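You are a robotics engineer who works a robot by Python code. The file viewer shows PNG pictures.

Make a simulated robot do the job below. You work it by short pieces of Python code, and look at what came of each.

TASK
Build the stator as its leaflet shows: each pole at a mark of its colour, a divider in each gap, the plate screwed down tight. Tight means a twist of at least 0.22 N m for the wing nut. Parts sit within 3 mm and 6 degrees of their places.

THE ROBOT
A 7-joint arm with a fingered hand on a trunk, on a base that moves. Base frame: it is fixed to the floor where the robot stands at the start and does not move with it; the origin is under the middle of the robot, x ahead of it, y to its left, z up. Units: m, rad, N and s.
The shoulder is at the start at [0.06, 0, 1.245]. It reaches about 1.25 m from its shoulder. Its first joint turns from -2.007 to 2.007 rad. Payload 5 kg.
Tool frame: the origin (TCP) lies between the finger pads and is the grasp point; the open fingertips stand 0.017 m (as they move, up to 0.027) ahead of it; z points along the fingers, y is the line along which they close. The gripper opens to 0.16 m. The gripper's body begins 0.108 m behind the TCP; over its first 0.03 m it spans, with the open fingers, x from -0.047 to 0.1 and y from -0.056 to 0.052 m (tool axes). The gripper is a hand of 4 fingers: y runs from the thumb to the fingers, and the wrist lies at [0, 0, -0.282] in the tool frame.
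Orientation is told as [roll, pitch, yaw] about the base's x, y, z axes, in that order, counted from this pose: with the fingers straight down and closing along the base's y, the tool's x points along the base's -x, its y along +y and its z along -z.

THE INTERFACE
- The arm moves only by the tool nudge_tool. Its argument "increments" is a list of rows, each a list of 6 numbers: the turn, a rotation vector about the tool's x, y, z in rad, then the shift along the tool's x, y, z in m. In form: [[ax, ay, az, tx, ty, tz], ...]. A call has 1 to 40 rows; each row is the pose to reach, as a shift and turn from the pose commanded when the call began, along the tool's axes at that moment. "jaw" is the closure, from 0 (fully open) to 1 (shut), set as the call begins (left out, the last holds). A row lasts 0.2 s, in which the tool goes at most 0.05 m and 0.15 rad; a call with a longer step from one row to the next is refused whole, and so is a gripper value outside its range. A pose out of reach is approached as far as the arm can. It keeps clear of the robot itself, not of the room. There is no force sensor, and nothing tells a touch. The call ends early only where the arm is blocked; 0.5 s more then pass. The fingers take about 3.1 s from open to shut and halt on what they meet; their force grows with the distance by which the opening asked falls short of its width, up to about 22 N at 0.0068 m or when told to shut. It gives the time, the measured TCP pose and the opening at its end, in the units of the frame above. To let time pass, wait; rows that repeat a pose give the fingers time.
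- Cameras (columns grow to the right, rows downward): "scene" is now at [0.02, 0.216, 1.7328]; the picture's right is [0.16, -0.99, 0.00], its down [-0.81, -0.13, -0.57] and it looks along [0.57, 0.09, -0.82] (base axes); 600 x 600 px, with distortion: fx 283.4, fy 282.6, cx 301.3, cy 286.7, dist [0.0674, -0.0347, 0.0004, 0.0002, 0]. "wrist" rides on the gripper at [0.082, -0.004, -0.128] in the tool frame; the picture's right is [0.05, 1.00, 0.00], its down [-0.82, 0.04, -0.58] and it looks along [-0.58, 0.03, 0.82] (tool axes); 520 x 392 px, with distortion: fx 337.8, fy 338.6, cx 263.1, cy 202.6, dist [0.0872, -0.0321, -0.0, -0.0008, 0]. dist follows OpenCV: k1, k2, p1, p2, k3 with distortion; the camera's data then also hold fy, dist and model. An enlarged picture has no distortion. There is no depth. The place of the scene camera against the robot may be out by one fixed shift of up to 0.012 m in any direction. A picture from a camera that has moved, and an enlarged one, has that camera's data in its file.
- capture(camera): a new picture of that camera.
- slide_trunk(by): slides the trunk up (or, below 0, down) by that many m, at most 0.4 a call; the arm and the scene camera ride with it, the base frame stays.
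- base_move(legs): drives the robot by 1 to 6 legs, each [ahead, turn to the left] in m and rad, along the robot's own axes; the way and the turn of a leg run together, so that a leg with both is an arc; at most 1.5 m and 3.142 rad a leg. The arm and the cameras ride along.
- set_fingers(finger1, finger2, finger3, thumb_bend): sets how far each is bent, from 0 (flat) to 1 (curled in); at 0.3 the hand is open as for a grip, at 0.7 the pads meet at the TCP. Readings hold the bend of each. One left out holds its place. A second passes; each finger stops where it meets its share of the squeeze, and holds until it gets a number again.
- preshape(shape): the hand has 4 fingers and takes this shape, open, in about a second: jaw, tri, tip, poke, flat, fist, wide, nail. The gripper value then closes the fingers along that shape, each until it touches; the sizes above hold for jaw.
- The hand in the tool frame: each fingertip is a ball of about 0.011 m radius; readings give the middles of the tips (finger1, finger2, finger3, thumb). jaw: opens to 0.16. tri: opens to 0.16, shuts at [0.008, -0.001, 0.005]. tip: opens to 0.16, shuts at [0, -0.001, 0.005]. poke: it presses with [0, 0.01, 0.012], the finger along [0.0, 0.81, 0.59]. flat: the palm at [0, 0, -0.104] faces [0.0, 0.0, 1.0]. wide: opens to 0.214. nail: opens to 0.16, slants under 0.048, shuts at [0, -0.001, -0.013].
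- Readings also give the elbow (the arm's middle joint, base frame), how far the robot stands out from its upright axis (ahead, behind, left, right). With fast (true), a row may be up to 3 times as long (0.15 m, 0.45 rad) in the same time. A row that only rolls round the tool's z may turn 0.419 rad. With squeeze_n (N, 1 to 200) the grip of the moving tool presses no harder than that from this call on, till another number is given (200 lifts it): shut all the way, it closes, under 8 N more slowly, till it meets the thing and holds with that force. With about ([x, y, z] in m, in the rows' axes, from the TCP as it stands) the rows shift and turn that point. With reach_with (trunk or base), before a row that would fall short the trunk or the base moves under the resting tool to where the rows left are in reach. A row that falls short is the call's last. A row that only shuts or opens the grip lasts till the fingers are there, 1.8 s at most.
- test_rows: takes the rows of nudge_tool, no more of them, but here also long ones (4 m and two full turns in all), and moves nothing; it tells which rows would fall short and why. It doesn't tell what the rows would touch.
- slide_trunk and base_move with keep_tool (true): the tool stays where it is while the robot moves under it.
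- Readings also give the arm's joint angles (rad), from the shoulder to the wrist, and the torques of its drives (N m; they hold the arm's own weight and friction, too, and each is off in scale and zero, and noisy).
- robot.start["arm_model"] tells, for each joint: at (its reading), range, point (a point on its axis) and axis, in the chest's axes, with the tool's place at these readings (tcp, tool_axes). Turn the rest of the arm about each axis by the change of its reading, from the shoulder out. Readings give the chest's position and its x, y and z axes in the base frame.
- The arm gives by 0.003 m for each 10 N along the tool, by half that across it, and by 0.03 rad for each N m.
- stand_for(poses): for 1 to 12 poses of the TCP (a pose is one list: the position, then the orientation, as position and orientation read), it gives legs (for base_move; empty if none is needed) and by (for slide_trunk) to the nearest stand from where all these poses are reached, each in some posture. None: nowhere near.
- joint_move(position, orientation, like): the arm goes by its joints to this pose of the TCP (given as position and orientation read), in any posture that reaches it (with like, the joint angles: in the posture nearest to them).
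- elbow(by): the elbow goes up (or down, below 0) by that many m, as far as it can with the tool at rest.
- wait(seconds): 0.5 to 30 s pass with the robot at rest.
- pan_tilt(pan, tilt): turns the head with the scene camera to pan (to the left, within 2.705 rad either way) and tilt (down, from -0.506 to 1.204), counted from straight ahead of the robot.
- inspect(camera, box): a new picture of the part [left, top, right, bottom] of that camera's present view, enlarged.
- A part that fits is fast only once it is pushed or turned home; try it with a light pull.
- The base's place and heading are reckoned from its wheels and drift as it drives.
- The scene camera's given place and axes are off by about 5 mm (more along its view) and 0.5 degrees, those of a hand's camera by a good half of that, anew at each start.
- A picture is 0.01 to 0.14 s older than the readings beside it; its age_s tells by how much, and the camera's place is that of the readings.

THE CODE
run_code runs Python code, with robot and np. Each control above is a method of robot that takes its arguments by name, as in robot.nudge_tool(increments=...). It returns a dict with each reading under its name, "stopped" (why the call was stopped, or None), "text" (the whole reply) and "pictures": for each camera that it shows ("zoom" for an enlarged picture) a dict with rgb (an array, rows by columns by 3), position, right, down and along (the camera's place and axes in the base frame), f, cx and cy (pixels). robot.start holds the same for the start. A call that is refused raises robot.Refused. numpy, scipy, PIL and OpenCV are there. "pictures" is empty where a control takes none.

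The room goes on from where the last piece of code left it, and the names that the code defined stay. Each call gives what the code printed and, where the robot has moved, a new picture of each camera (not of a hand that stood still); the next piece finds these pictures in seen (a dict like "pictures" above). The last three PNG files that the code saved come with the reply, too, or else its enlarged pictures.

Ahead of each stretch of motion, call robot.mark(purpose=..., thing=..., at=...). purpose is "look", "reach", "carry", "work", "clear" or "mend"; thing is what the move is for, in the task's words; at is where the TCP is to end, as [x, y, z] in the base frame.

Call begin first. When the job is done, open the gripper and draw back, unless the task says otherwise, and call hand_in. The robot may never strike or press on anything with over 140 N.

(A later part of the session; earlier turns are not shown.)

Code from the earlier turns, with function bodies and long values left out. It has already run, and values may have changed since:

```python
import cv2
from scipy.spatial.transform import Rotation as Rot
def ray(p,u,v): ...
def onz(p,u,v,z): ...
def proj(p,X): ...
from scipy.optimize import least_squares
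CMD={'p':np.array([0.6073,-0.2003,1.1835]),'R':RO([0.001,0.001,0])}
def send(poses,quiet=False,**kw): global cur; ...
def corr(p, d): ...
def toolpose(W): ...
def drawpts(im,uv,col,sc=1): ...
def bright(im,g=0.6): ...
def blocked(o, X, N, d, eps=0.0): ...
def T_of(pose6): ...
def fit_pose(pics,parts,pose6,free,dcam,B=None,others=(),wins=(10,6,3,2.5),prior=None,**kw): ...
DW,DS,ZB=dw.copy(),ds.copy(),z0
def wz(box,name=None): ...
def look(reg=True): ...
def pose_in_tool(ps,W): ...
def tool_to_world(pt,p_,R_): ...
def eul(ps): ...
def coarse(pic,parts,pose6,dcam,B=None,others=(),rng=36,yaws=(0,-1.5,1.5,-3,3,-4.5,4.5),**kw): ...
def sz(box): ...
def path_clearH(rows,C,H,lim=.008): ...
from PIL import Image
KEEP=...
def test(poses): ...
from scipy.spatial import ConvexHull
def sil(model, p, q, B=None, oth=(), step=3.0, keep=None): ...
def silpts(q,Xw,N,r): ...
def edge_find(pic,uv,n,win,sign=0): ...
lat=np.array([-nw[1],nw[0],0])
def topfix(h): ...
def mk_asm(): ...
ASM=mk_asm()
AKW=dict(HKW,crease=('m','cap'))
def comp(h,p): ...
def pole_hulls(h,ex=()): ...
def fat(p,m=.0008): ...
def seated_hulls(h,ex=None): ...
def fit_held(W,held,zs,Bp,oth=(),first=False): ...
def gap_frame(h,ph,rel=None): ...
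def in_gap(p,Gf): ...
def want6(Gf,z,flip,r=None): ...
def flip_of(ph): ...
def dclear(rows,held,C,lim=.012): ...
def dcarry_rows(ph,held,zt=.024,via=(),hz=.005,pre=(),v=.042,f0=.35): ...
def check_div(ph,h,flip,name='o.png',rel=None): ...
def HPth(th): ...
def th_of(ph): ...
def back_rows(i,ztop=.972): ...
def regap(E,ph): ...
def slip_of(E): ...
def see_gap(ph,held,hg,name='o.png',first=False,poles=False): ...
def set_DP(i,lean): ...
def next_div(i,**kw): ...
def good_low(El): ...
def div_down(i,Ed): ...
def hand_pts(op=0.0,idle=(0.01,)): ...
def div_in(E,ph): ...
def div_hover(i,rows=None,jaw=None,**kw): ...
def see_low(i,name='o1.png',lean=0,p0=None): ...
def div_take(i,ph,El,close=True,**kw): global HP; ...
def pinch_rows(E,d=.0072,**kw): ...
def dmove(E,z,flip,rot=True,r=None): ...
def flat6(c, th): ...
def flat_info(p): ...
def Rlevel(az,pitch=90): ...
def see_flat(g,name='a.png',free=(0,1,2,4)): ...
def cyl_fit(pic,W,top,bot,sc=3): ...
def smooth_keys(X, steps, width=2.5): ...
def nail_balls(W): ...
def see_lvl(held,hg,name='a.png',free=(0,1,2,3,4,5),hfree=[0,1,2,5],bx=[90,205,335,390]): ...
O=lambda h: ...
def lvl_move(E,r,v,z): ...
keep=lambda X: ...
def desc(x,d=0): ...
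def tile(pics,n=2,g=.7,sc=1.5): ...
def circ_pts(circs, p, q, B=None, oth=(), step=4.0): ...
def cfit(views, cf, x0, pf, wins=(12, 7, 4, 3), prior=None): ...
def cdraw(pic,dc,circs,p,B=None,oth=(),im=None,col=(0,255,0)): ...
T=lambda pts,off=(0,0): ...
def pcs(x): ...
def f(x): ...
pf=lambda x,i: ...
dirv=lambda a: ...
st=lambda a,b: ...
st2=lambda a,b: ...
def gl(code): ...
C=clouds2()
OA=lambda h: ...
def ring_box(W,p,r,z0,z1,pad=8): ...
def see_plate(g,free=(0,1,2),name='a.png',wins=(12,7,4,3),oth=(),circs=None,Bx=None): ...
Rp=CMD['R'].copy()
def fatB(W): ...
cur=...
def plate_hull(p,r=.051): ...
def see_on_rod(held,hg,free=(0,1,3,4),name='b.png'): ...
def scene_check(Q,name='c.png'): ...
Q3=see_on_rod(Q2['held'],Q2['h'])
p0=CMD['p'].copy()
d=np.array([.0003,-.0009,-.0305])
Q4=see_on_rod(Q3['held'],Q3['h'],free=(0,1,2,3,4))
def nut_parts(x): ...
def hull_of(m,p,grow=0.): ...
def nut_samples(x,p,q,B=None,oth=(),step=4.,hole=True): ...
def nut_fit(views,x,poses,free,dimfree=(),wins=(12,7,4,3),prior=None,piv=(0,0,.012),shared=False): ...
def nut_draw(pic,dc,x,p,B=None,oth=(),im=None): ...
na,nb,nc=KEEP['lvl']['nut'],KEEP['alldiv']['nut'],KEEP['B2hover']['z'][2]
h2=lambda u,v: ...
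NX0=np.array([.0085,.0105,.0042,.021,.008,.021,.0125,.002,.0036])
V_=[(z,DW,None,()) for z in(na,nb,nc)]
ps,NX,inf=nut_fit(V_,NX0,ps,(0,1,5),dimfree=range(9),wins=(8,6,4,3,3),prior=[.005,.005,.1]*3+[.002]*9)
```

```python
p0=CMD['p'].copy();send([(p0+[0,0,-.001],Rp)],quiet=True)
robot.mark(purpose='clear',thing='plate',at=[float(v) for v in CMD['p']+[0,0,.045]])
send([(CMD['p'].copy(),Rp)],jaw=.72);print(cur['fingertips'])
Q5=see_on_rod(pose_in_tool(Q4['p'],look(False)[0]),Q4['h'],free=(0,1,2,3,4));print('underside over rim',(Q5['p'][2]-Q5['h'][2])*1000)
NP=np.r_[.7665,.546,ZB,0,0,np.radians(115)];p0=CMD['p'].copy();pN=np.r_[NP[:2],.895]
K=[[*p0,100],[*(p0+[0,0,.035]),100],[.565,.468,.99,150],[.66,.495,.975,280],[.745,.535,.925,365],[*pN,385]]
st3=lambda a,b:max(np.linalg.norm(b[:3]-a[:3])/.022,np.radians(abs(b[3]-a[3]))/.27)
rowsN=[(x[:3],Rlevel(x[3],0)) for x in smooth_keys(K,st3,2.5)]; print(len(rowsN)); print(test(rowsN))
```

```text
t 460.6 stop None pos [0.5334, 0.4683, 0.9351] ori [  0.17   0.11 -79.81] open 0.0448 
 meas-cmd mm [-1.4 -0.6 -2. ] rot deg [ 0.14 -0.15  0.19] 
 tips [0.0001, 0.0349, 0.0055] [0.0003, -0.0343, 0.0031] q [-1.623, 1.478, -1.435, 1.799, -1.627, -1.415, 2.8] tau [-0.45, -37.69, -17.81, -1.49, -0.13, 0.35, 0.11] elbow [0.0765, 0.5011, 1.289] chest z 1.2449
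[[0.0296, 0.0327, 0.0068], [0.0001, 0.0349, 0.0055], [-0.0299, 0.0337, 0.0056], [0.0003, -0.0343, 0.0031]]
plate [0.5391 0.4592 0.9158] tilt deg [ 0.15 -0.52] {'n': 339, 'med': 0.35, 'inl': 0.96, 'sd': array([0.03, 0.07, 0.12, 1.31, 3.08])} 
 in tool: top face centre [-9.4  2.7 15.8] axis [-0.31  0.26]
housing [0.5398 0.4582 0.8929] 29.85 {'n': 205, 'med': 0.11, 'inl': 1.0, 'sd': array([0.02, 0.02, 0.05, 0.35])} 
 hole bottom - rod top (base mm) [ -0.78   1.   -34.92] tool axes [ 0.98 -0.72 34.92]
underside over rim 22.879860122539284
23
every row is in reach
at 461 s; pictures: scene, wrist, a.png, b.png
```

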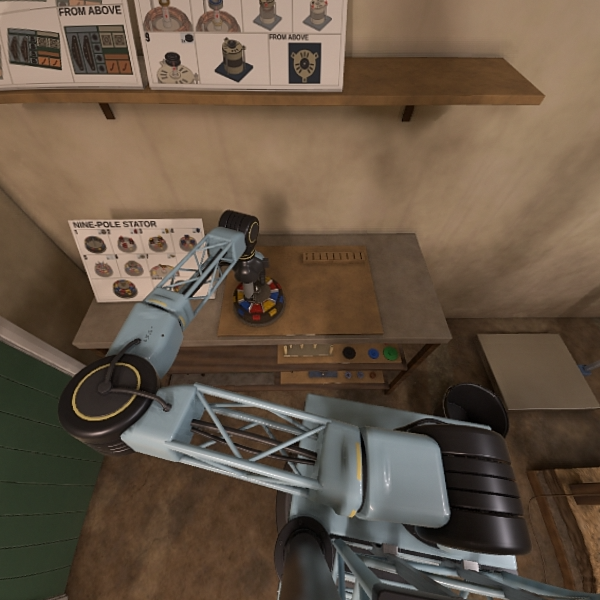

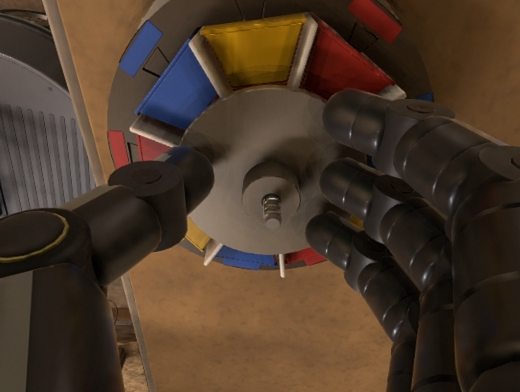

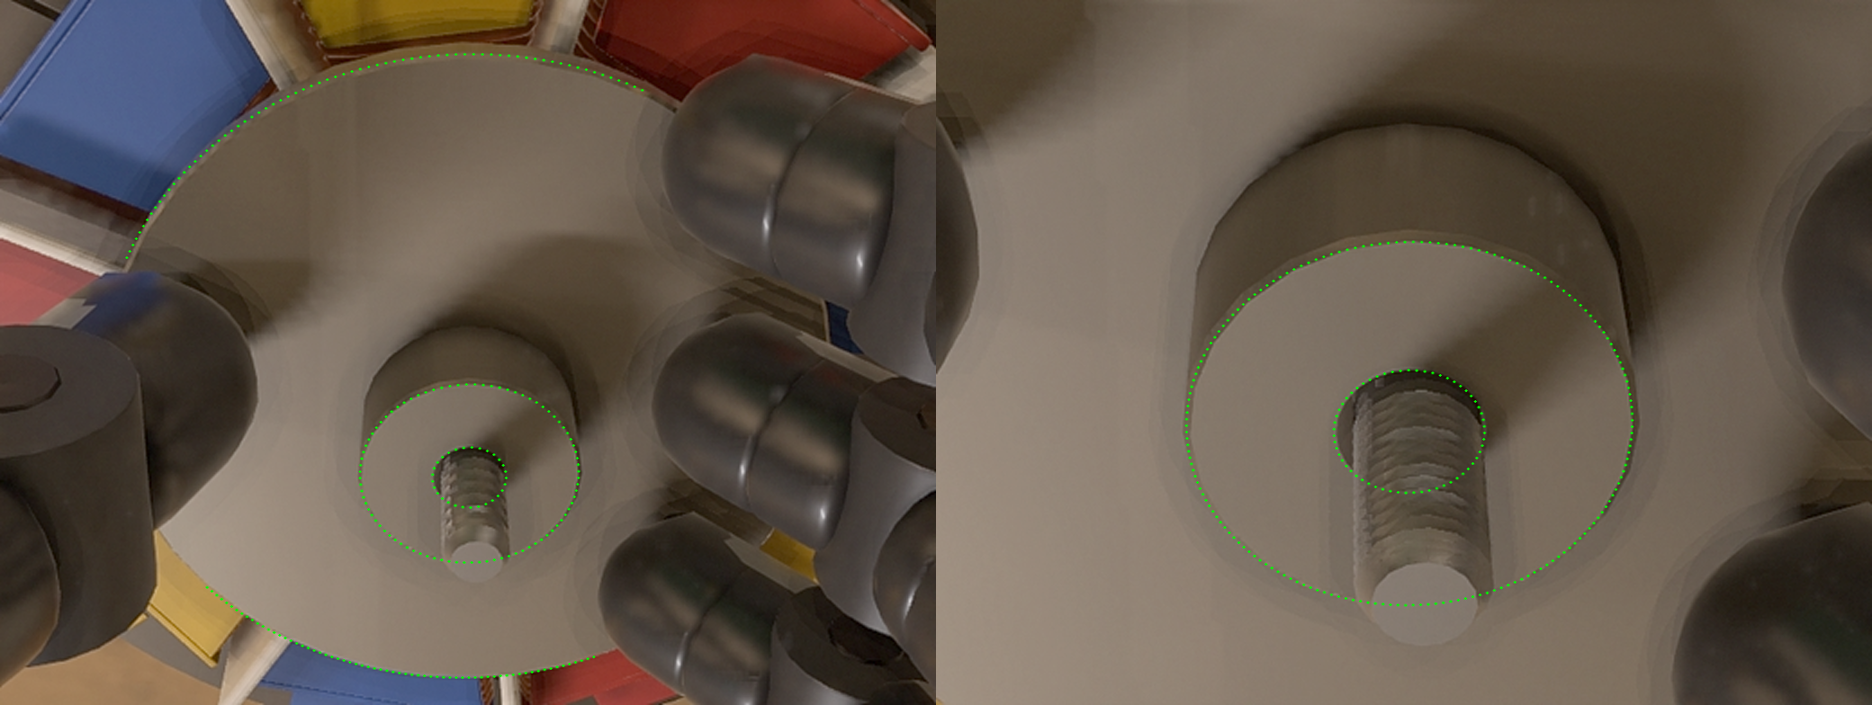

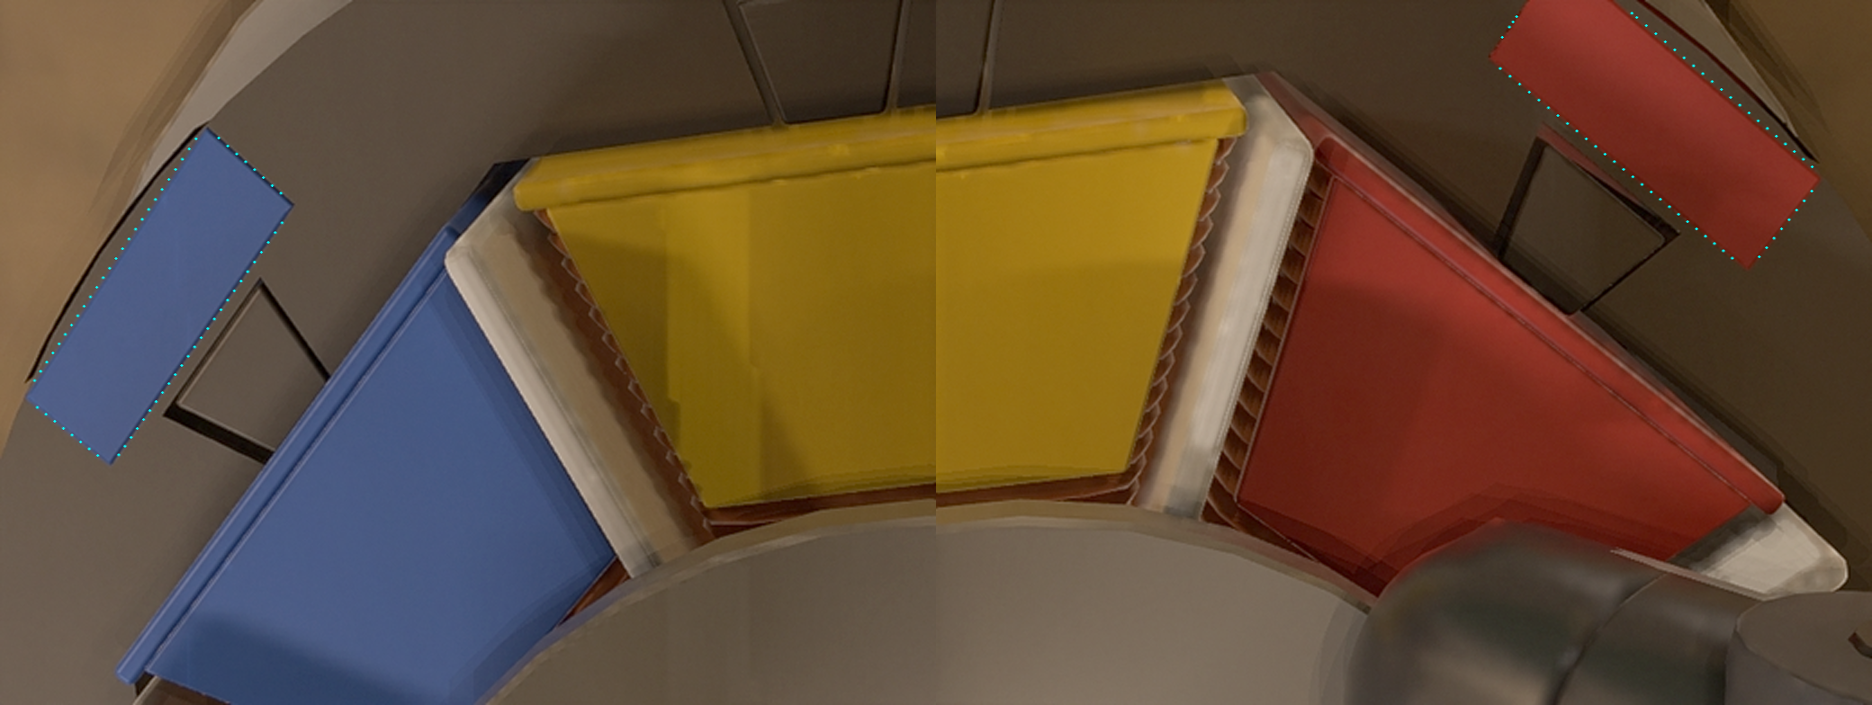

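```python
W,B=look(False);p_,R_=toolpose(W);Bt=np.c_[(B[:,:3]-p_)@R_,B[:,3]]
HJ={n:(Bt[i*24:(i+1)*24,:3],r) for i,(n,r) in enumerate((('thumb',.015),('f1',.014),('f2',.014),('f3',.014)))}
HJ['body']=(np.array([[x,y,z] for x in(-.05,0,.05,.1) for y in(-.06,0,.06) for z in(-.108,-.138,-.167,-.22)]),.003)
C2={'rod':C['rod'],'leaf':np.array([np.array([.542,.636,.825])*(1-s)+np.array([.689,.666,1.088])*s+lat*t for s in np.linspace(0,1,40) for t in(0,.03,.06)])}
cl=path_clearH(rowsN,C2,HJ,.06);print(cl)
assert min(v[0] for v in cl.values())>4
robot.mark(purpose='reach',thing='wing nut',at=[float(v) for v in pN])
send(rowsN,fast=True);cur=robot.preshape(shape='tip');print(cur['text'])
W,B=look();zn=wz(ring_box(W,NP,.026,0,.022,pad=10));Image.fromarray(nut_draw(zn,DW,NX,NP,B)).save('a.png')
```

```text
{'thumb/rod': (17.6, 4), 'f1/rod': (34.1, 0), 'f2/rod': (15.6, 0), 'f3/rod': (15.8, 0), 'body/wall': (23.7, 22)}
t 465.7 stop None pos [0.7645, 0.5471, 0.8957] ori [  -0.06   -0.11 -155.1 ] open 0.044 
 meas-cmd mm [-2.   1.1  0.7] rot deg [ 0.    0.13 -0.1 ] 
 tips [0.0006, 0.033, 0.0066] [-0.0001, -0.0349, 0.0036] q [-1.061, 1.443, -1.119, 0.939, -1.95, -1.295, -1.799] tau [-0.26, -50.64, -11.92, -5.74, 0.0, 0.16, 0.08] elbow [0.3381, 0.4149, 1.29] chest z 1.2432
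time_s: 466.6
position: [0.7658, 0.547, 0.8962]
orientation: [-0.004, -0.003, -2.711]
opening: 0.1596
shape: tip
bend: [0.05, 0.3, 0.06, 0.31]
fingertips: [[0.0291, 0.1209, -0.0127], [0.0007, 0.0898, 0.0064], [-0.0294, 0.1199, -0.0114], [-0.0003, -0.0884, 0.0067]]
joint angles: [-1.061, 1.443, -1.119, 0.939, -1.95, -1.295, -1.796]
joint torques: [-0.8, -49.62, -11.59, -6.56, -0.25, 0.17, 0.09]
elbow: [0.3393, 0.4142, 1.2891]
trunk travel left (down, up): [-0.6, 0.39]
robot x, y, heading: [-0.0028, -0.0019, -0.003]
stands out: [0.865, 0.31, 0.648, 0.35]
chest position: [0.0005, 0.0006, 1.2431]
chest axes: [[1.0, 0.0, -0.0001], [0.0, 1.0, -0.0004], [0.0001, 0.0004, 1.0]]
head pan, tilt: [0.159, 0.96]
at 467 s; pictures: scene, wrist, a.png
```

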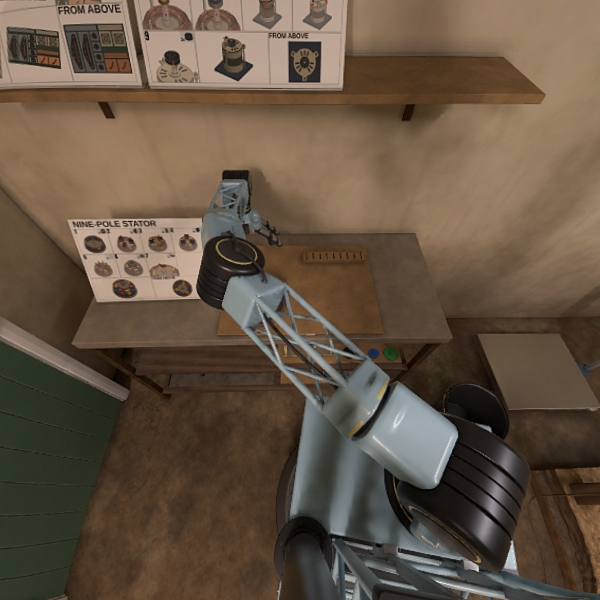

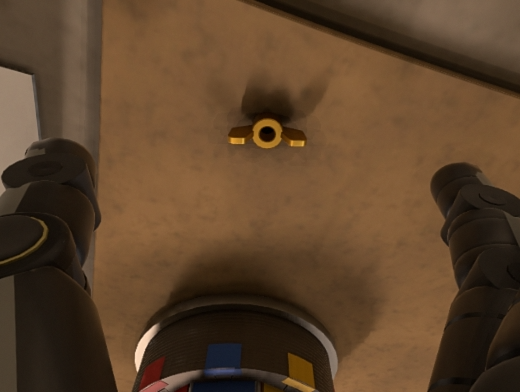

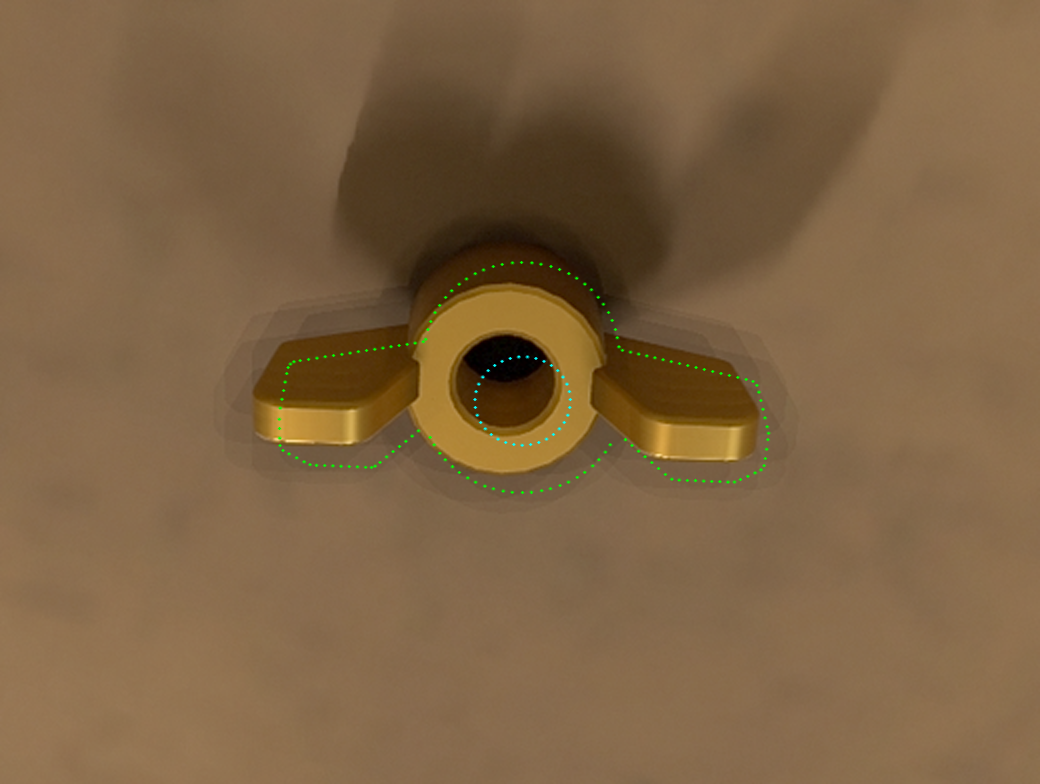

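```python
def nut_parts(x):
    Rb,Hb,rh,Rw,z1,z2,r3,z0,tw,Rw0=x;rr=.0006;a=np.arange(32)*np.pi/16
    body=(np.vstack([np.c_[(Rb-rr)*np.cos(a),(Rb-rr)*np.sin(a),z+0*a] for z in(rr,Hb-rr)]),rr)
    def wing(s):
        r=.0005;pl=[(Rb-.0012,z0+r),(Rw0-r,z1+r*.6),(Rw-r,z2-.0028),(Rw-r-.0006,z2-.0012),(Rw-.0026,z2-r),(r3+.001,z2-r),(r3,z2-.0014),(Rb-.0008,Hb-.0003)]
        return np.array([[s*u,y*(tw/2-r),z] for u,z in pl for y in(-1,1)]),r
    return [body,wing(1),wing(-1)]
NX1=np.r_[NX[:9],.0205];NX1[3]=.022
g=NP.copy();g[:2]+=(onz(corr(zn,DW),*h2(506,383),ZB+.0105)-onz(corr(zn,DW),*h2(523,401),ZB+.0105))[:2]
V4=V_+[(zn,DW,B,())];ps4,NX2,inf=nut_fit(V4,NX1,ps+[g],(0,1,5),dimfree=range(10),wins=(8,6,4,3,3),prior=[.005,.005,.1]*4+[.002]*10);print(np.round(NX2*1000,2),inf['n'],inf['med'],inf['inl'],[np.round(np.r_[p[:2],np.degrees(p[5])],4) for p in ps4])
Image.fromarray(tile([nut_draw(v[0],DW,NX2,p) for v,p in zip(V4,ps4)],sc=1.8)).save('a.png')
(pn,),_,inf=nut_fit([V4[3]],NX2,[ps4[3]],(0,1,2,5),wins=(4,3));print(pn,inf,pose_in_tool(ps4[3],W)[:3]*1000)
```

```text
[ 9.07 10.86  4.28 21.5   8.   20.85 12.22  2.07  3.9  20.01] 579 0.17 0.99 [array([  0.7656,   0.5475, 114.5635]), array([  0.7663,   0.5443, 114.9516]), array([  0.7676,   0.5467, 115.5274]), array([  0.7674,   0.5482, 114.9289])]
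[0.7675 0.5483 0.8336 0.     0.     2.0057] {'n': 157, 'med': 0.15, 'inl': 0.99, 'sd': array([0.12, 0.07, 0.3 , 1.94])} [ 2.7379  0.8563 60.861 ]
at 467 s; pictures: a.png
```

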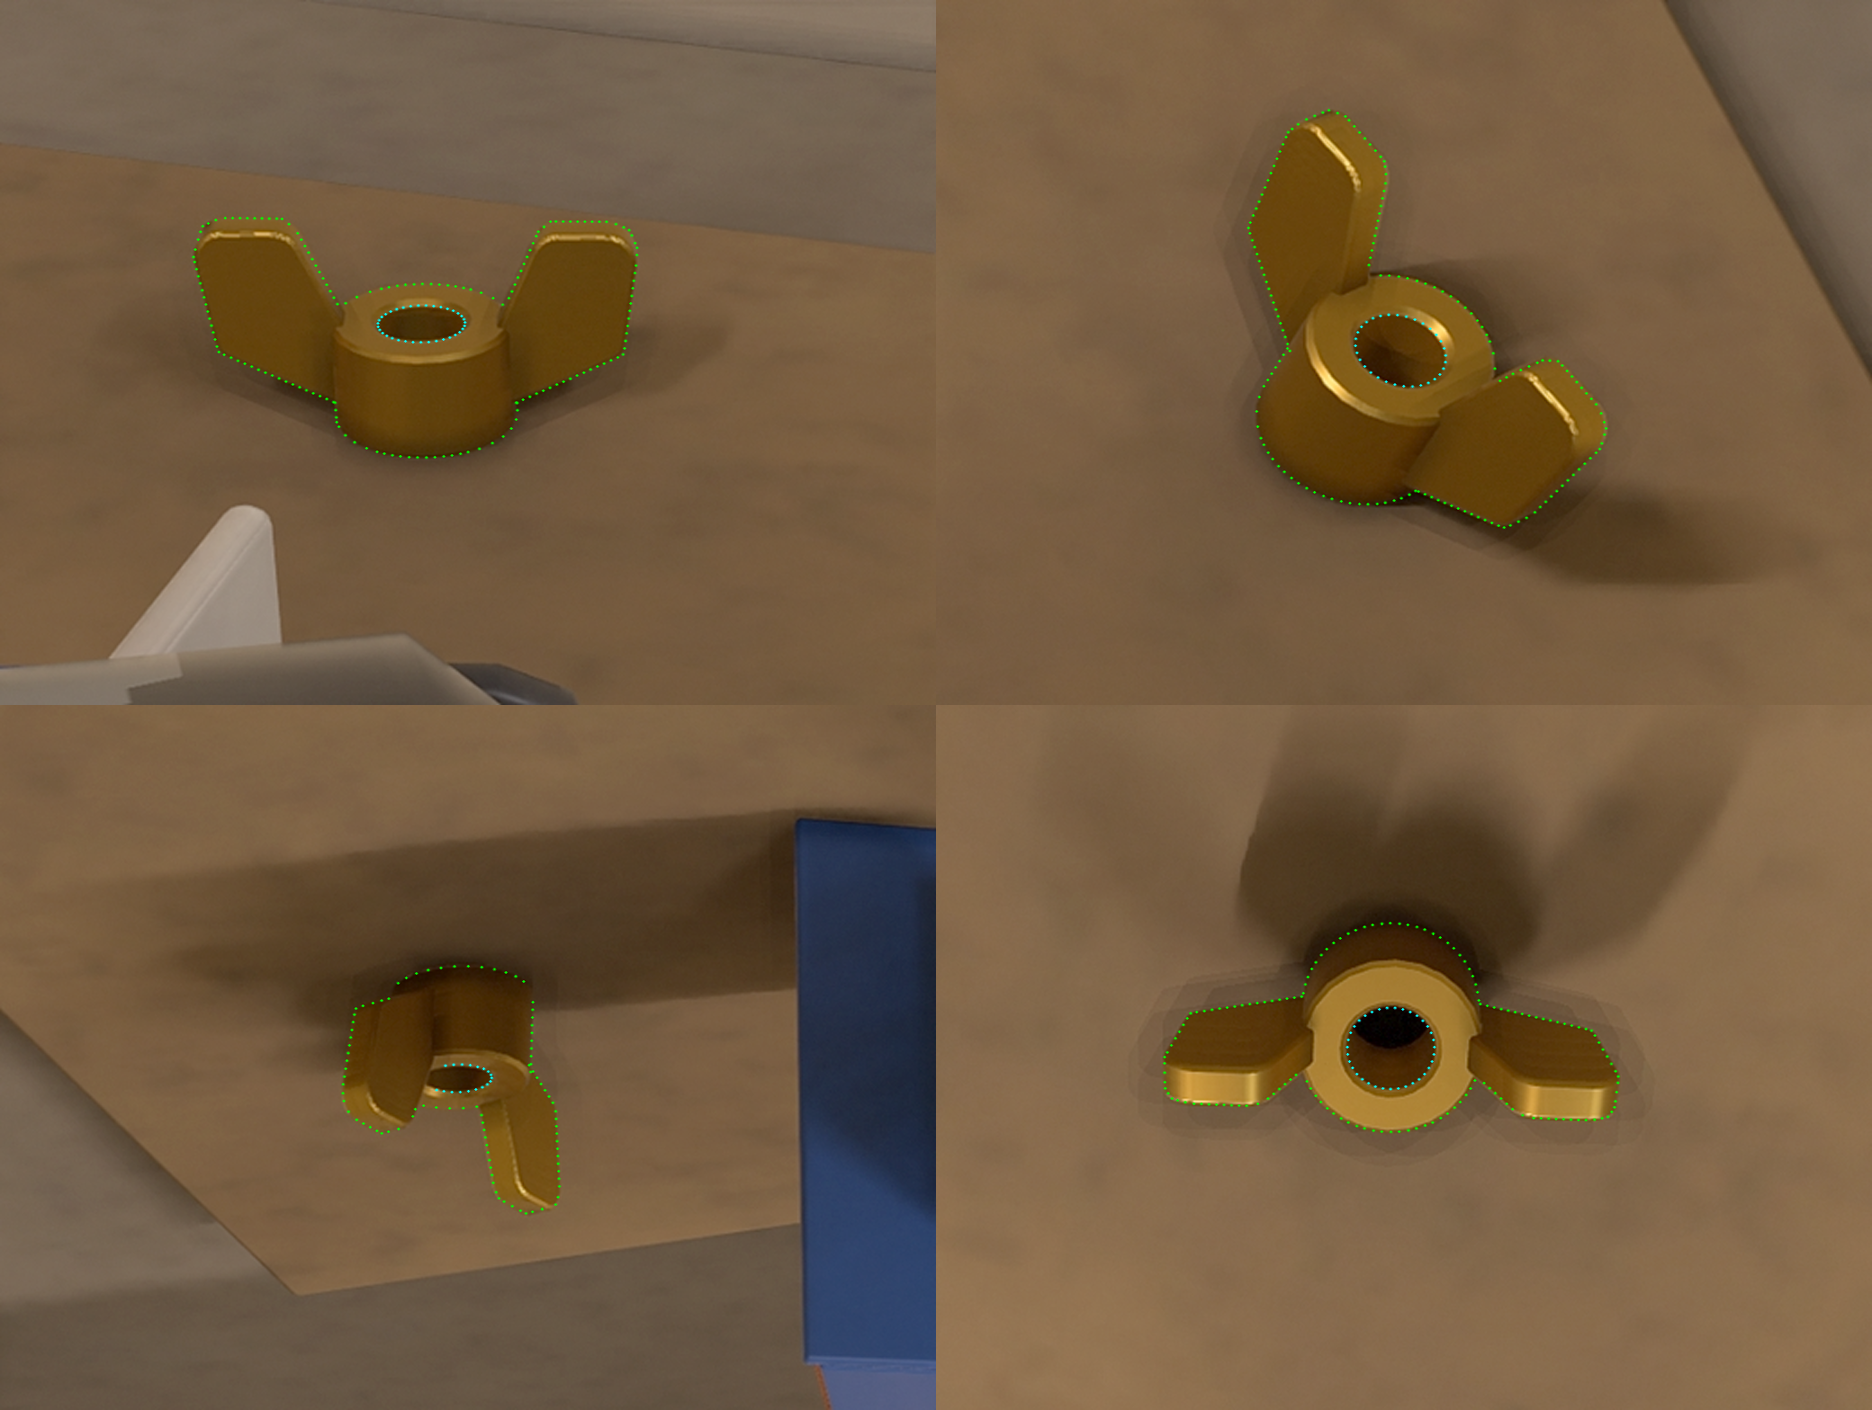

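```python
NX=NX2;Rn=CMD['R'].copy();p0=CMD['p'].copy();p_,R_=toolpose(W);hd=pose_in_tool(ps4[3],W)
d=R_@(hd[:3]-np.array([0,-.0008,.019]));print(d*1000)
robot.mark(purpose='reach',thing='wing nut',at=[float(v) for v in p0+d])
fz=[.07,.15,.24,.33,.42,.51,.59,.66,.72,.77,.85,.94,1]
send([(p0+d*[min(1,f_*3),min(1,f_*3),f_],Rn) for f_ in fz],jaw=.66);print(cur['fingertips'])
def see_nut(g,free=(0,1,2,5),name='a.png',wins=(14,9,6,4,3),prior=None,oth=(),hole=True,quiet=False):
    W,B=look(False);B=B.copy();B[:,3]+=.0005;zn=wz(ring_box(W,g,.024,0,.022,pad=10));zn['hole']=hole
    (p,),_,inf=nut_fit([(zn,DW,B,oth)],NX,[g],free,wins=wins,prior=prior);hd=pose_in_tool(p,W);R,t=T_of(hd);Rw=T_of(p)[0]
    if not quiet: print('nut',np.round(p[:3],4),'yaw',round(np.degrees(np.arctan2(Rw[1,0],Rw[0,0])),1),'tilt',np.round(np.degrees(Rw[:2,2]),1),inf,'\n in tool: base',np.round(t*1000,1),'axis',np.round(np.degrees(R[:2,2]),1),'wing off y',round(np.degrees(np.arctan(R[0,0]/R[1,0])),1))
    Image.fromarray(nut_draw(zn,DW,NX,p,B,oth)).save(name);return dict(W=W,B=B,p=p,held=hd,z=zn)
N1=see_nut(ps4[3])
```

```text
[  3.041   -0.3131 -41.8717]
t 469.7 stop None pos [0.7689, 0.5459, 0.8519] ori [  -0.23   -0.17 -155.33] open 0.0538 
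 meas-cmd mm [-0.6  0.2 -1.2] rot deg [ 0.14  0.25 -0.33] 
 tips [-0.0002, 0.0374, 0.006] [0.0002, -0.0406, 0.003] q [-1.042, 1.491, -1.098, 0.909, -1.934, -1.258, -1.792] tau [1.1, -50.97, -11.52, -5.01, -0.12, 0.13, 0.05] elbow [0.3475, 0.4122, 1.2619] chest z 1.2431
[[0.0292, 0.1232, -0.0132], [-0.0002, 0.0374, 0.006], [-0.0294, 0.1241, -0.0155], [0.0002, -0.0406, 0.003]]
nut [0.7688 0.5484 0.8326] yaw 115.0 tilt [0. 0.] {'n': 187, 'med': 0.33, 'inl': 1.0, 'sd': array([0.13, 0.07, 0.25, 1.9 ])} 
 in tool: base [ 0.9 -2.8 19.1] axis [-0.1 -0.2] wing off y 0.2
at 470 s; pictures: scene, wrist, a.png
```

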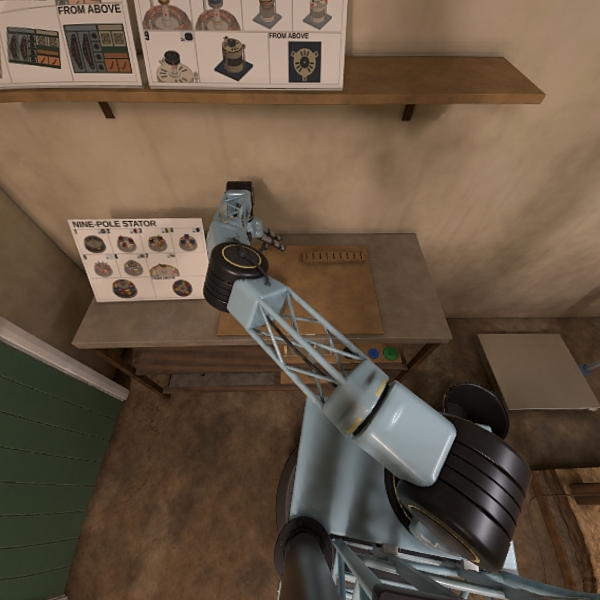

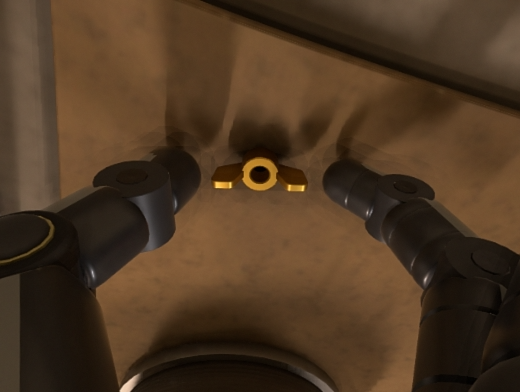

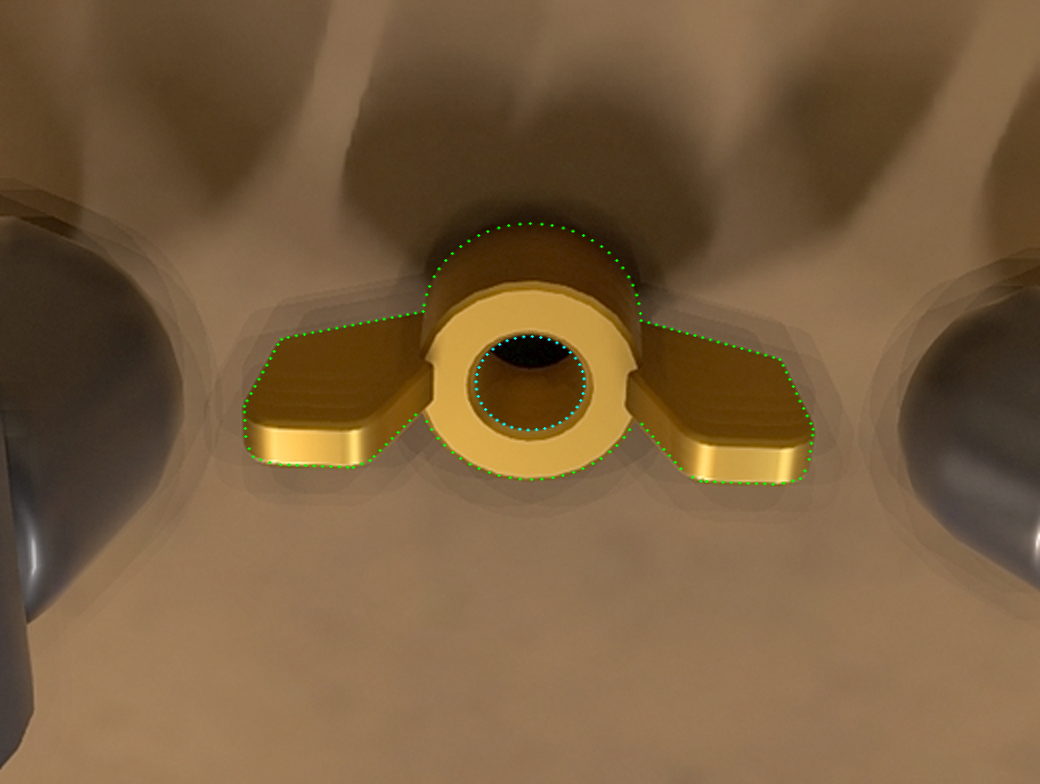

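```python
p0=CMD['p'].copy();send([(p0,Rn),(p0,Rn),(p0,Rn)],jaw=.80,squeeze_n=7);print(cur['fingertips'],cur['bend'])
N2=see_nut(N1['p'],free=(0,1,2,3,4,5),prior=[.003,.003,.001,.05,.05,.1])
```

```text
t 471.5 stop None pos [0.7688, 0.546, 0.8519] ori [  -0.23   -0.17 -155.33] open 0.0377 
 meas-cmd mm [-0.7  0.3 -1.2] rot deg [ 0.14  0.25 -0.33] 
 tips [-0.0008, 0.0292, 0.0062] [0.0002, -0.0324, 0.0041] q [-1.042, 1.491, -1.098, 0.911, -1.934, -1.258, -1.792] tau [0.0, -50.9, -12.2, -6.14, -0.23, 0.2, 0.06] elbow [0.3475, 0.4122, 1.2619] chest z 1.2431
[[0.0292, 0.1058, -0.0006], [-0.0008, 0.0292, 0.0062], [-0.0297, 0.1045, 0.0006], [0.0002, -0.0324, 0.0041]] [0.16, 0.61, 0.19, 0.6]
nut [0.7689 0.5473 0.8319] yaw 114.7 tilt [-0.6 -0.2] {'n': 149, 'med': 0.24, 'inl': 0.99, 'sd': array([0.19, 0.11, 0.36, 6.3 , 4.85, 4.67])} 
 in tool: base [ 0.5 -1.6 19.9] axis [-0.7 -0.2] wing off y -0.1
at 471 s; pictures: scene, wrist, a.png
```

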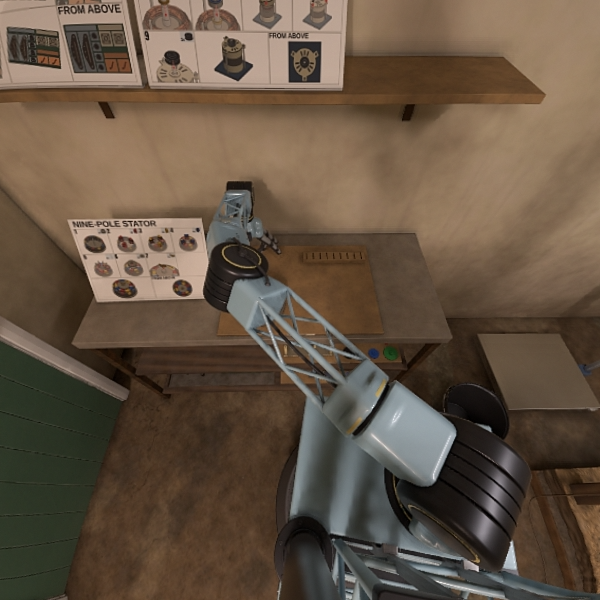

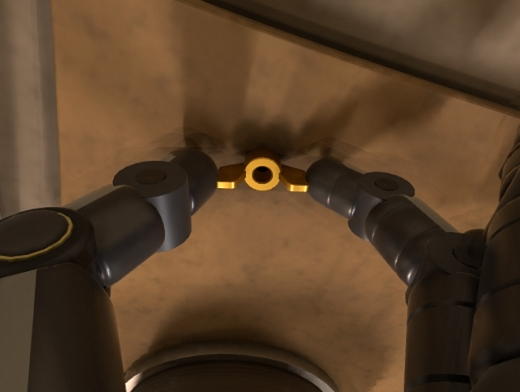

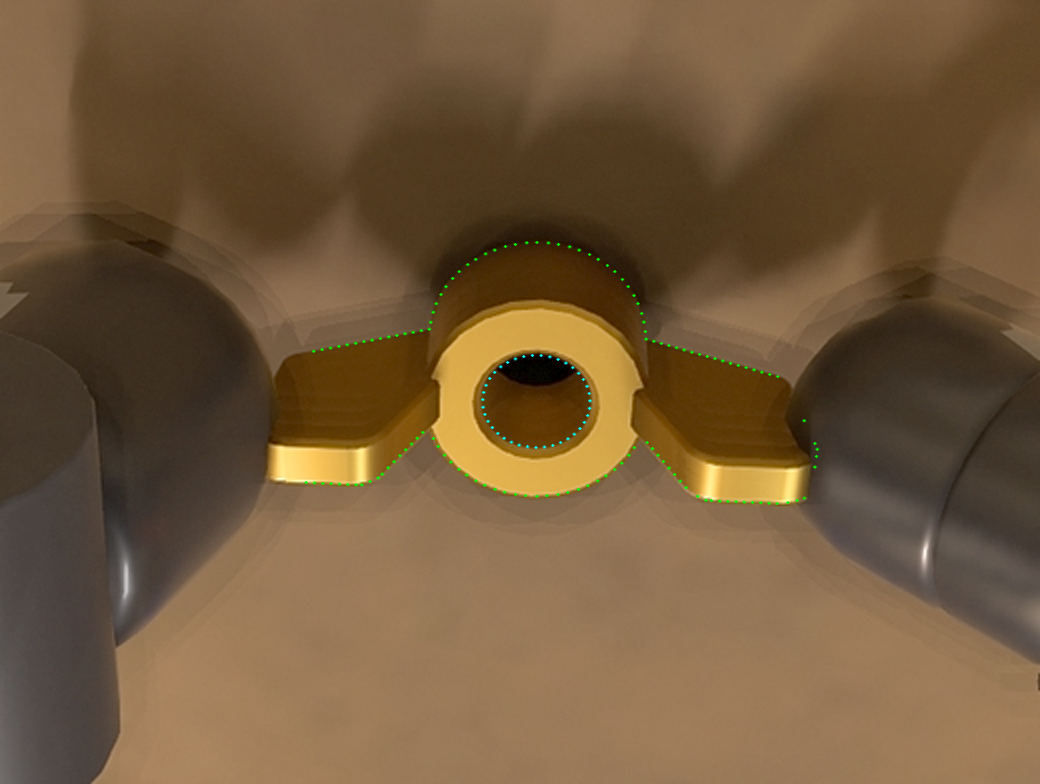

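```python
pR=np.r_[.5405,.4580,.8911+.0578+.0195+.007]
robot.mark(purpose='carry',thing='wing nut',at=[float(v) for v in pR])
send([(p0+[0,0,z],Rn) for z in(.003,.010,.018,.025)]);print(cur['fingertips'])
W,B=look();N3=see_nut(tool_to_world(N2['held'],*toolpose(W)),free=(0,1,2,3,4,5),prior=[.003,.003,.001,.05,.05,.1],wins=(9,6,4,3))
p0=CMD['p'].copy();K=[[*p0,385],[.745,.538,.925,388],[.66,.505,.975,402],[.575,.471,.985,416],[*pR,420]]
st4=lambda a,b:max(np.linalg.norm(b[:3]-a[:3])/.026,np.radians(abs(b[3]-a[3]))/.12)
rowsR=[(x[:3],Rlevel(x[3],0)) for x in smooth_keys(K,st4,3)];print(len(rowsR),test(rowsR))
print(test([(pR,Rlevel(420,0))]+[(pR,Rlevel(a,0)) for a in range(400,80,-20)]))
for p,R in rowsR: print(np.round([np.linalg.norm(p[:2]-pR[:2]),p[2]],3),end='')
```

```text
t 472.8 stop None pos [0.7688, 0.5438, 0.878] ori [  -0.23   -0.06 -155.33] open 0.0377 
 meas-cmd mm [-0.7 -1.9 -0.1] rot deg [ 0.18  0.15 -0.33] 
 tips [-0.0008, 0.0292, 0.0062] [0.0002, -0.0324, 0.0041] q [-1.047, 1.463, -1.107, 0.923, -1.946, -1.278, -1.798] tau [-0.88, -50.24, -12.2, -6.56, -0.15, 0.28, 0.12] elbow [0.3429, 0.4098, 1.2761] chest z 1.2431
[[0.0292, 0.1058, -0.0006], [-0.0008, 0.0292, 0.0062], [-0.03, 0.0986, 0.0026], [0.0002, -0.0324, 0.0041]]
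nut [0.7704 0.5462 0.8581] yaw 114.5 tilt [-0.5 -0.3] {'n': 140, 'med': 0.2, 'inl': 1.0, 'sd': array([0.18, 0.1 , 0.34, 6.04, 5.02, 4.62])} 
 in tool: base [ 0.5 -1.6 19.9] axis [-0.7 -0.1] wing off y -0.1
15 every row is in reach
every row is in reach
[0.243 0.882][0.237 0.892][0.227 0.909][0.211 0.926][0.193 0.939][0.172 0.951][0.151 0.962][0.129 0.971][0.106 0.977][0.082 0.98 ][0.059 0.982][0.035 0.981][0.016 0.979][0.004 0.977][0.    0.975]
at 473 s; pictures: scene, wrist, a.png
```

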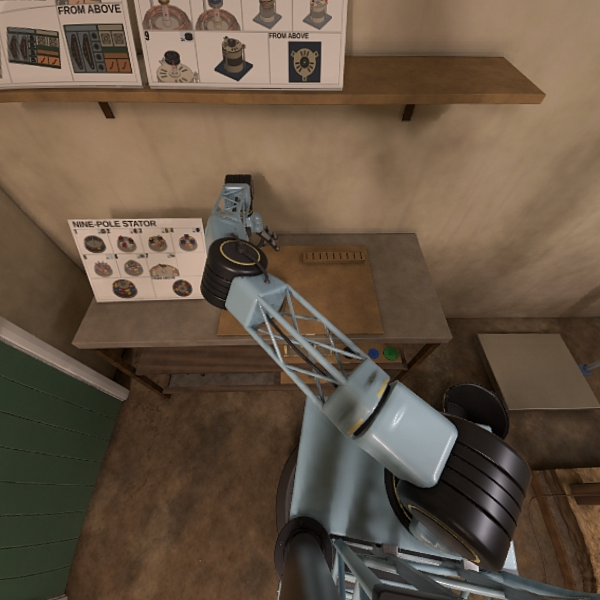

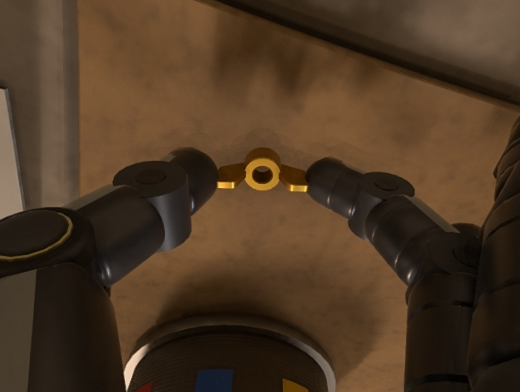

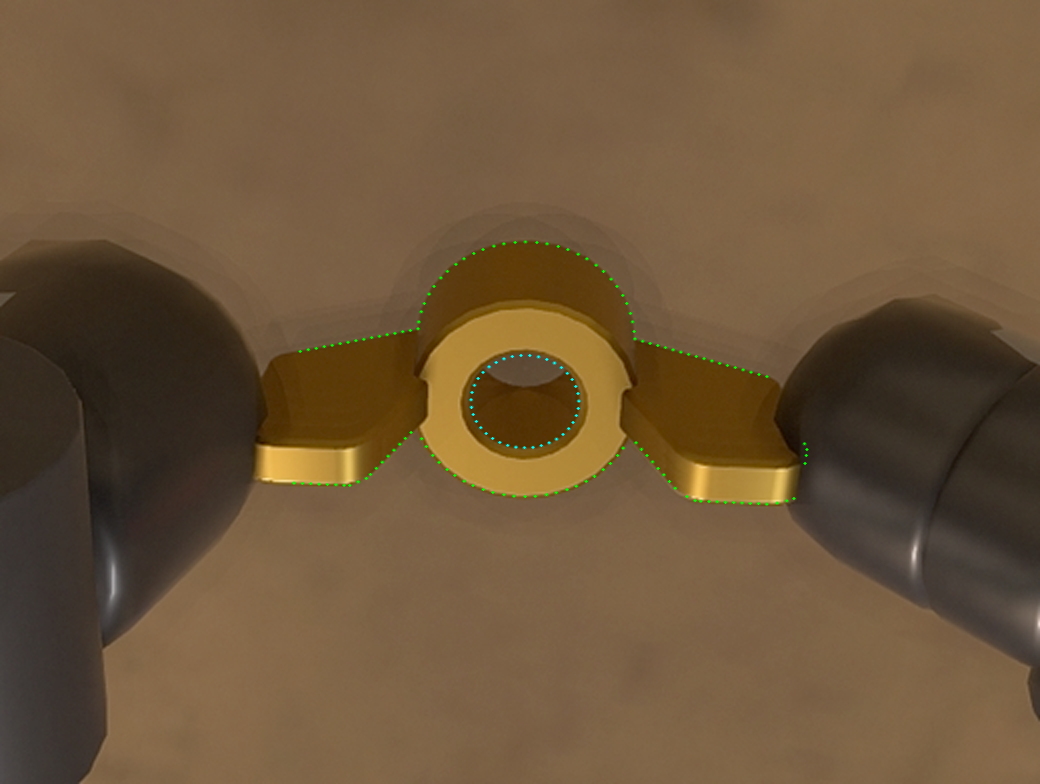

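```python
NH=N3['held'];Rr=Rlevel(420,0);pR=np.r_[.5408,.4580,.8911+.0578+.007]-Rr@NH[:3]
K=[[*p0,385],[.745,.538,.925,388],[.66,.505,.975,402],[.575,.471,.985,416],[*pR,420]]
rowsR=[(x[:3],Rlevel(x[3],0)) for x in smooth_keys(K,st4,3)];send(rowsR);print(cur['text'])
W,B=look();z0=wz([120,0,410,218]);z1=wz([218,110,304,200])
Image.fromarray(tile([z0,z1],sc=1.8)).save('b.png')
```

```text
t 476.3 stop None pos [0.5399, 0.4566, 0.9756] ori [  -0.06   -0.23 -120.26] open 0.0377 
 meas-cmd mm [-2.  -0.1 -0.2] rot deg [-0.17  0.16 -0.26] 
 tips [-0.0008, 0.0292, 0.0062] [0.0002, -0.0324, 0.0041] q [-1.51, 1.084, -1.122, 1.805, -2.009, -1.072, -2.679] tau [0.31, -36.63, -13.89, -6.72, -0.13, 0.07, 0.22] elbow [0.127, 0.4467, 1.4632] chest z 1.2465
time_s: 476.3
position: [0.5399, 0.4566, 0.9756]
orientation: [-0.001, -0.004, -2.099]
opening: 0.0377
shape: tip
bend: [0.16, 0.61, 0.23, 0.6]
fingertips: [[0.0292, 0.1058, -0.0006], [-0.0008, 0.0292, 0.0062], [-0.03, 0.0986, 0.0026], [0.0002, -0.0324, 0.0041]]
joint angles: [-1.51, 1.084, -1.122, 1.805, -2.009, -1.072, -2.679]
joint torques: [0.31, -36.63, -13.89, -6.72, -0.13, 0.07, 0.22]
elbow: [0.127, 0.4467, 1.4632]
joints allow a turn about the tool's z of: [5.76, -0.873]
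trunk travel left (down, up): [-0.6, 0.39]
robot x, y, heading: [-0.0028, -0.0019, -0.003]
stands out: [0.665, 0.31, 0.557, 0.35]
chest position: [-0.0008, -0.0001, 1.2465]
chest axes: [[1.0, 0.0, -0.0001], [0.0, 1.0, -0.0004], [0.0001, 0.0004, 1.0]]
head pan, tilt: [0.159, 0.96]
at 476 s; pictures: scene, wrist, b.png
```

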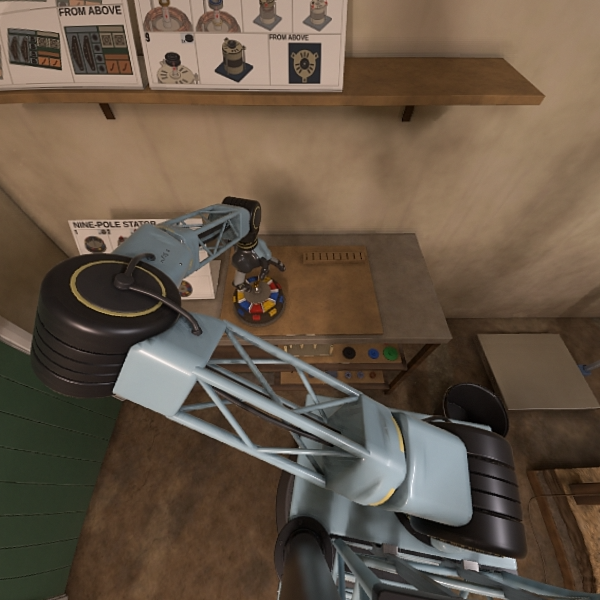

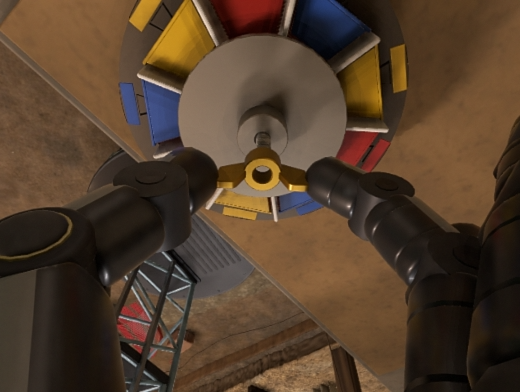

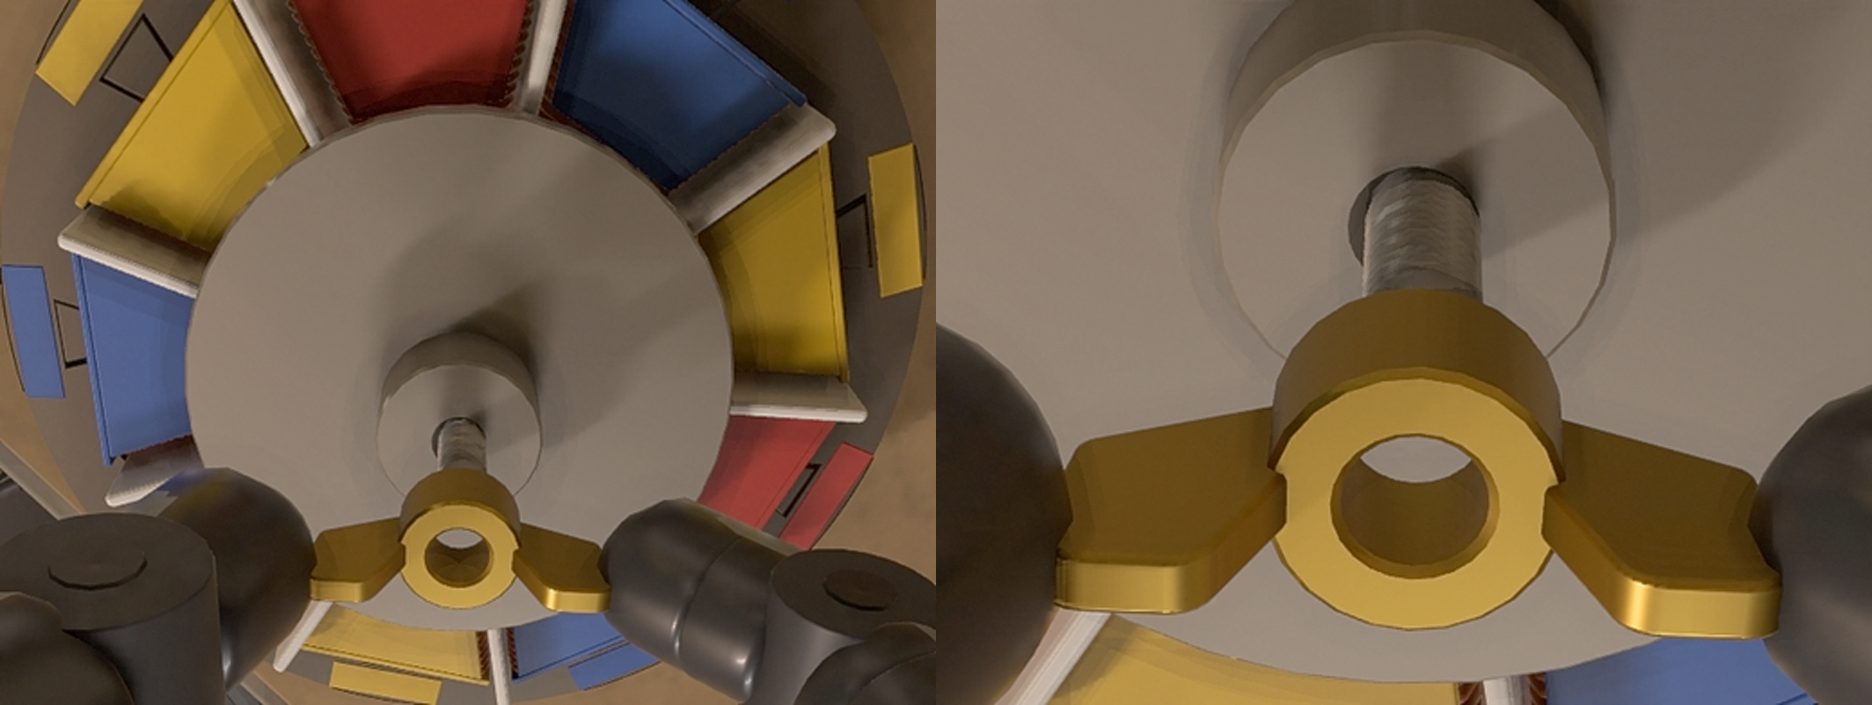

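```python
def see_housing(W,B,hg,extra=()):
    O_=lambda h:seated_hulls(h)+pole_hulls(h)+plate_hull(np.r_[h[:3]+[0,0,.022],0,0,0],.0495)+list(extra)
    z0=wz([90,0,430,256]);zs_=[wz([100,0,260,150]),wz([270,0,430,150])];Bf=B.copy();Bf[:,3]+=.002
    g0=coarse(z0,ASM,hg,DW,Bf,O_(hg),rng=12,yaws=(0,-1,1),**AKW)
    h,i1=fit_pose([z0]+zs_,ASM,g0,[0,1,2,5],DW,Bf,O_(g0),wins=(7,4,2.5,2),**AKW);return h,i1
def nut_rod(g,hg,free=(0,1,2,3,4,5),prior=[.003,.003,.001,.05,.05,.1],wins=(9,6,4,3),hole=True,name='a.png'):
    W,B=look(False);h,i1=see_housing(W,B,hg);E=see_nut(g,free=free,prior=prior,wins=wins,hole=hole,name=name)
    off=E['p'][:3]-h[:3]-[0,0,.0578];p_,R_=toolpose(W);E.update(h=h,off=off)
    print('housing',np.round(h[:3],4),round(eul(h)[2],2),i1['n'],i1['med'],'| nut base - rod top (base mm)',np.round(off*1000,2),'tool',np.round(R_.T@off*1000,2))
    im=np.array(Image.open(name));cdraw(E['z'],DW,[(.0028,.0578,'all'),(.004,.041,'near'),(.0136,.041,'all')],h,im=im,col=(255,0,255));Image.fromarray(im).save(name);return E
W,B=look(False);N4=nut_rod(tool_to_world(NH,*toolpose(W)),Q5['h']*[1,1,0,1,1,1]+[0,0,.8911,0,0,0])
zS=sz([243,274,269,300]);Image.fromarray(cv2.resize(bright(zS['rgb'],.7),None,fx=1.6,fy=1.6,interpolation=cv2.INTER_CUBIC)).save('b.png')
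```

```text
nut [0.5389 0.4576 0.9564] yaw 149.6 tilt [-0.5 -0. ] {'n': 156, 'med': 0.16, 'inl': 0.99, 'sd': array([0.1 , 0.17, 0.31, 4.76, 5.71, 4.47])} 
 in tool: base [ 0.9 -1.6 19.2] axis [-0.6 -0.3] wing off y -0.0
housing [0.54   0.4588 0.892 ] 29.68 178 0.2 | nut base - rod top (base mm) [-1.04 -1.22  6.62] tool [-1.62 -0.27 -6.61]
at 476 s; pictures: a.png, b.png
```

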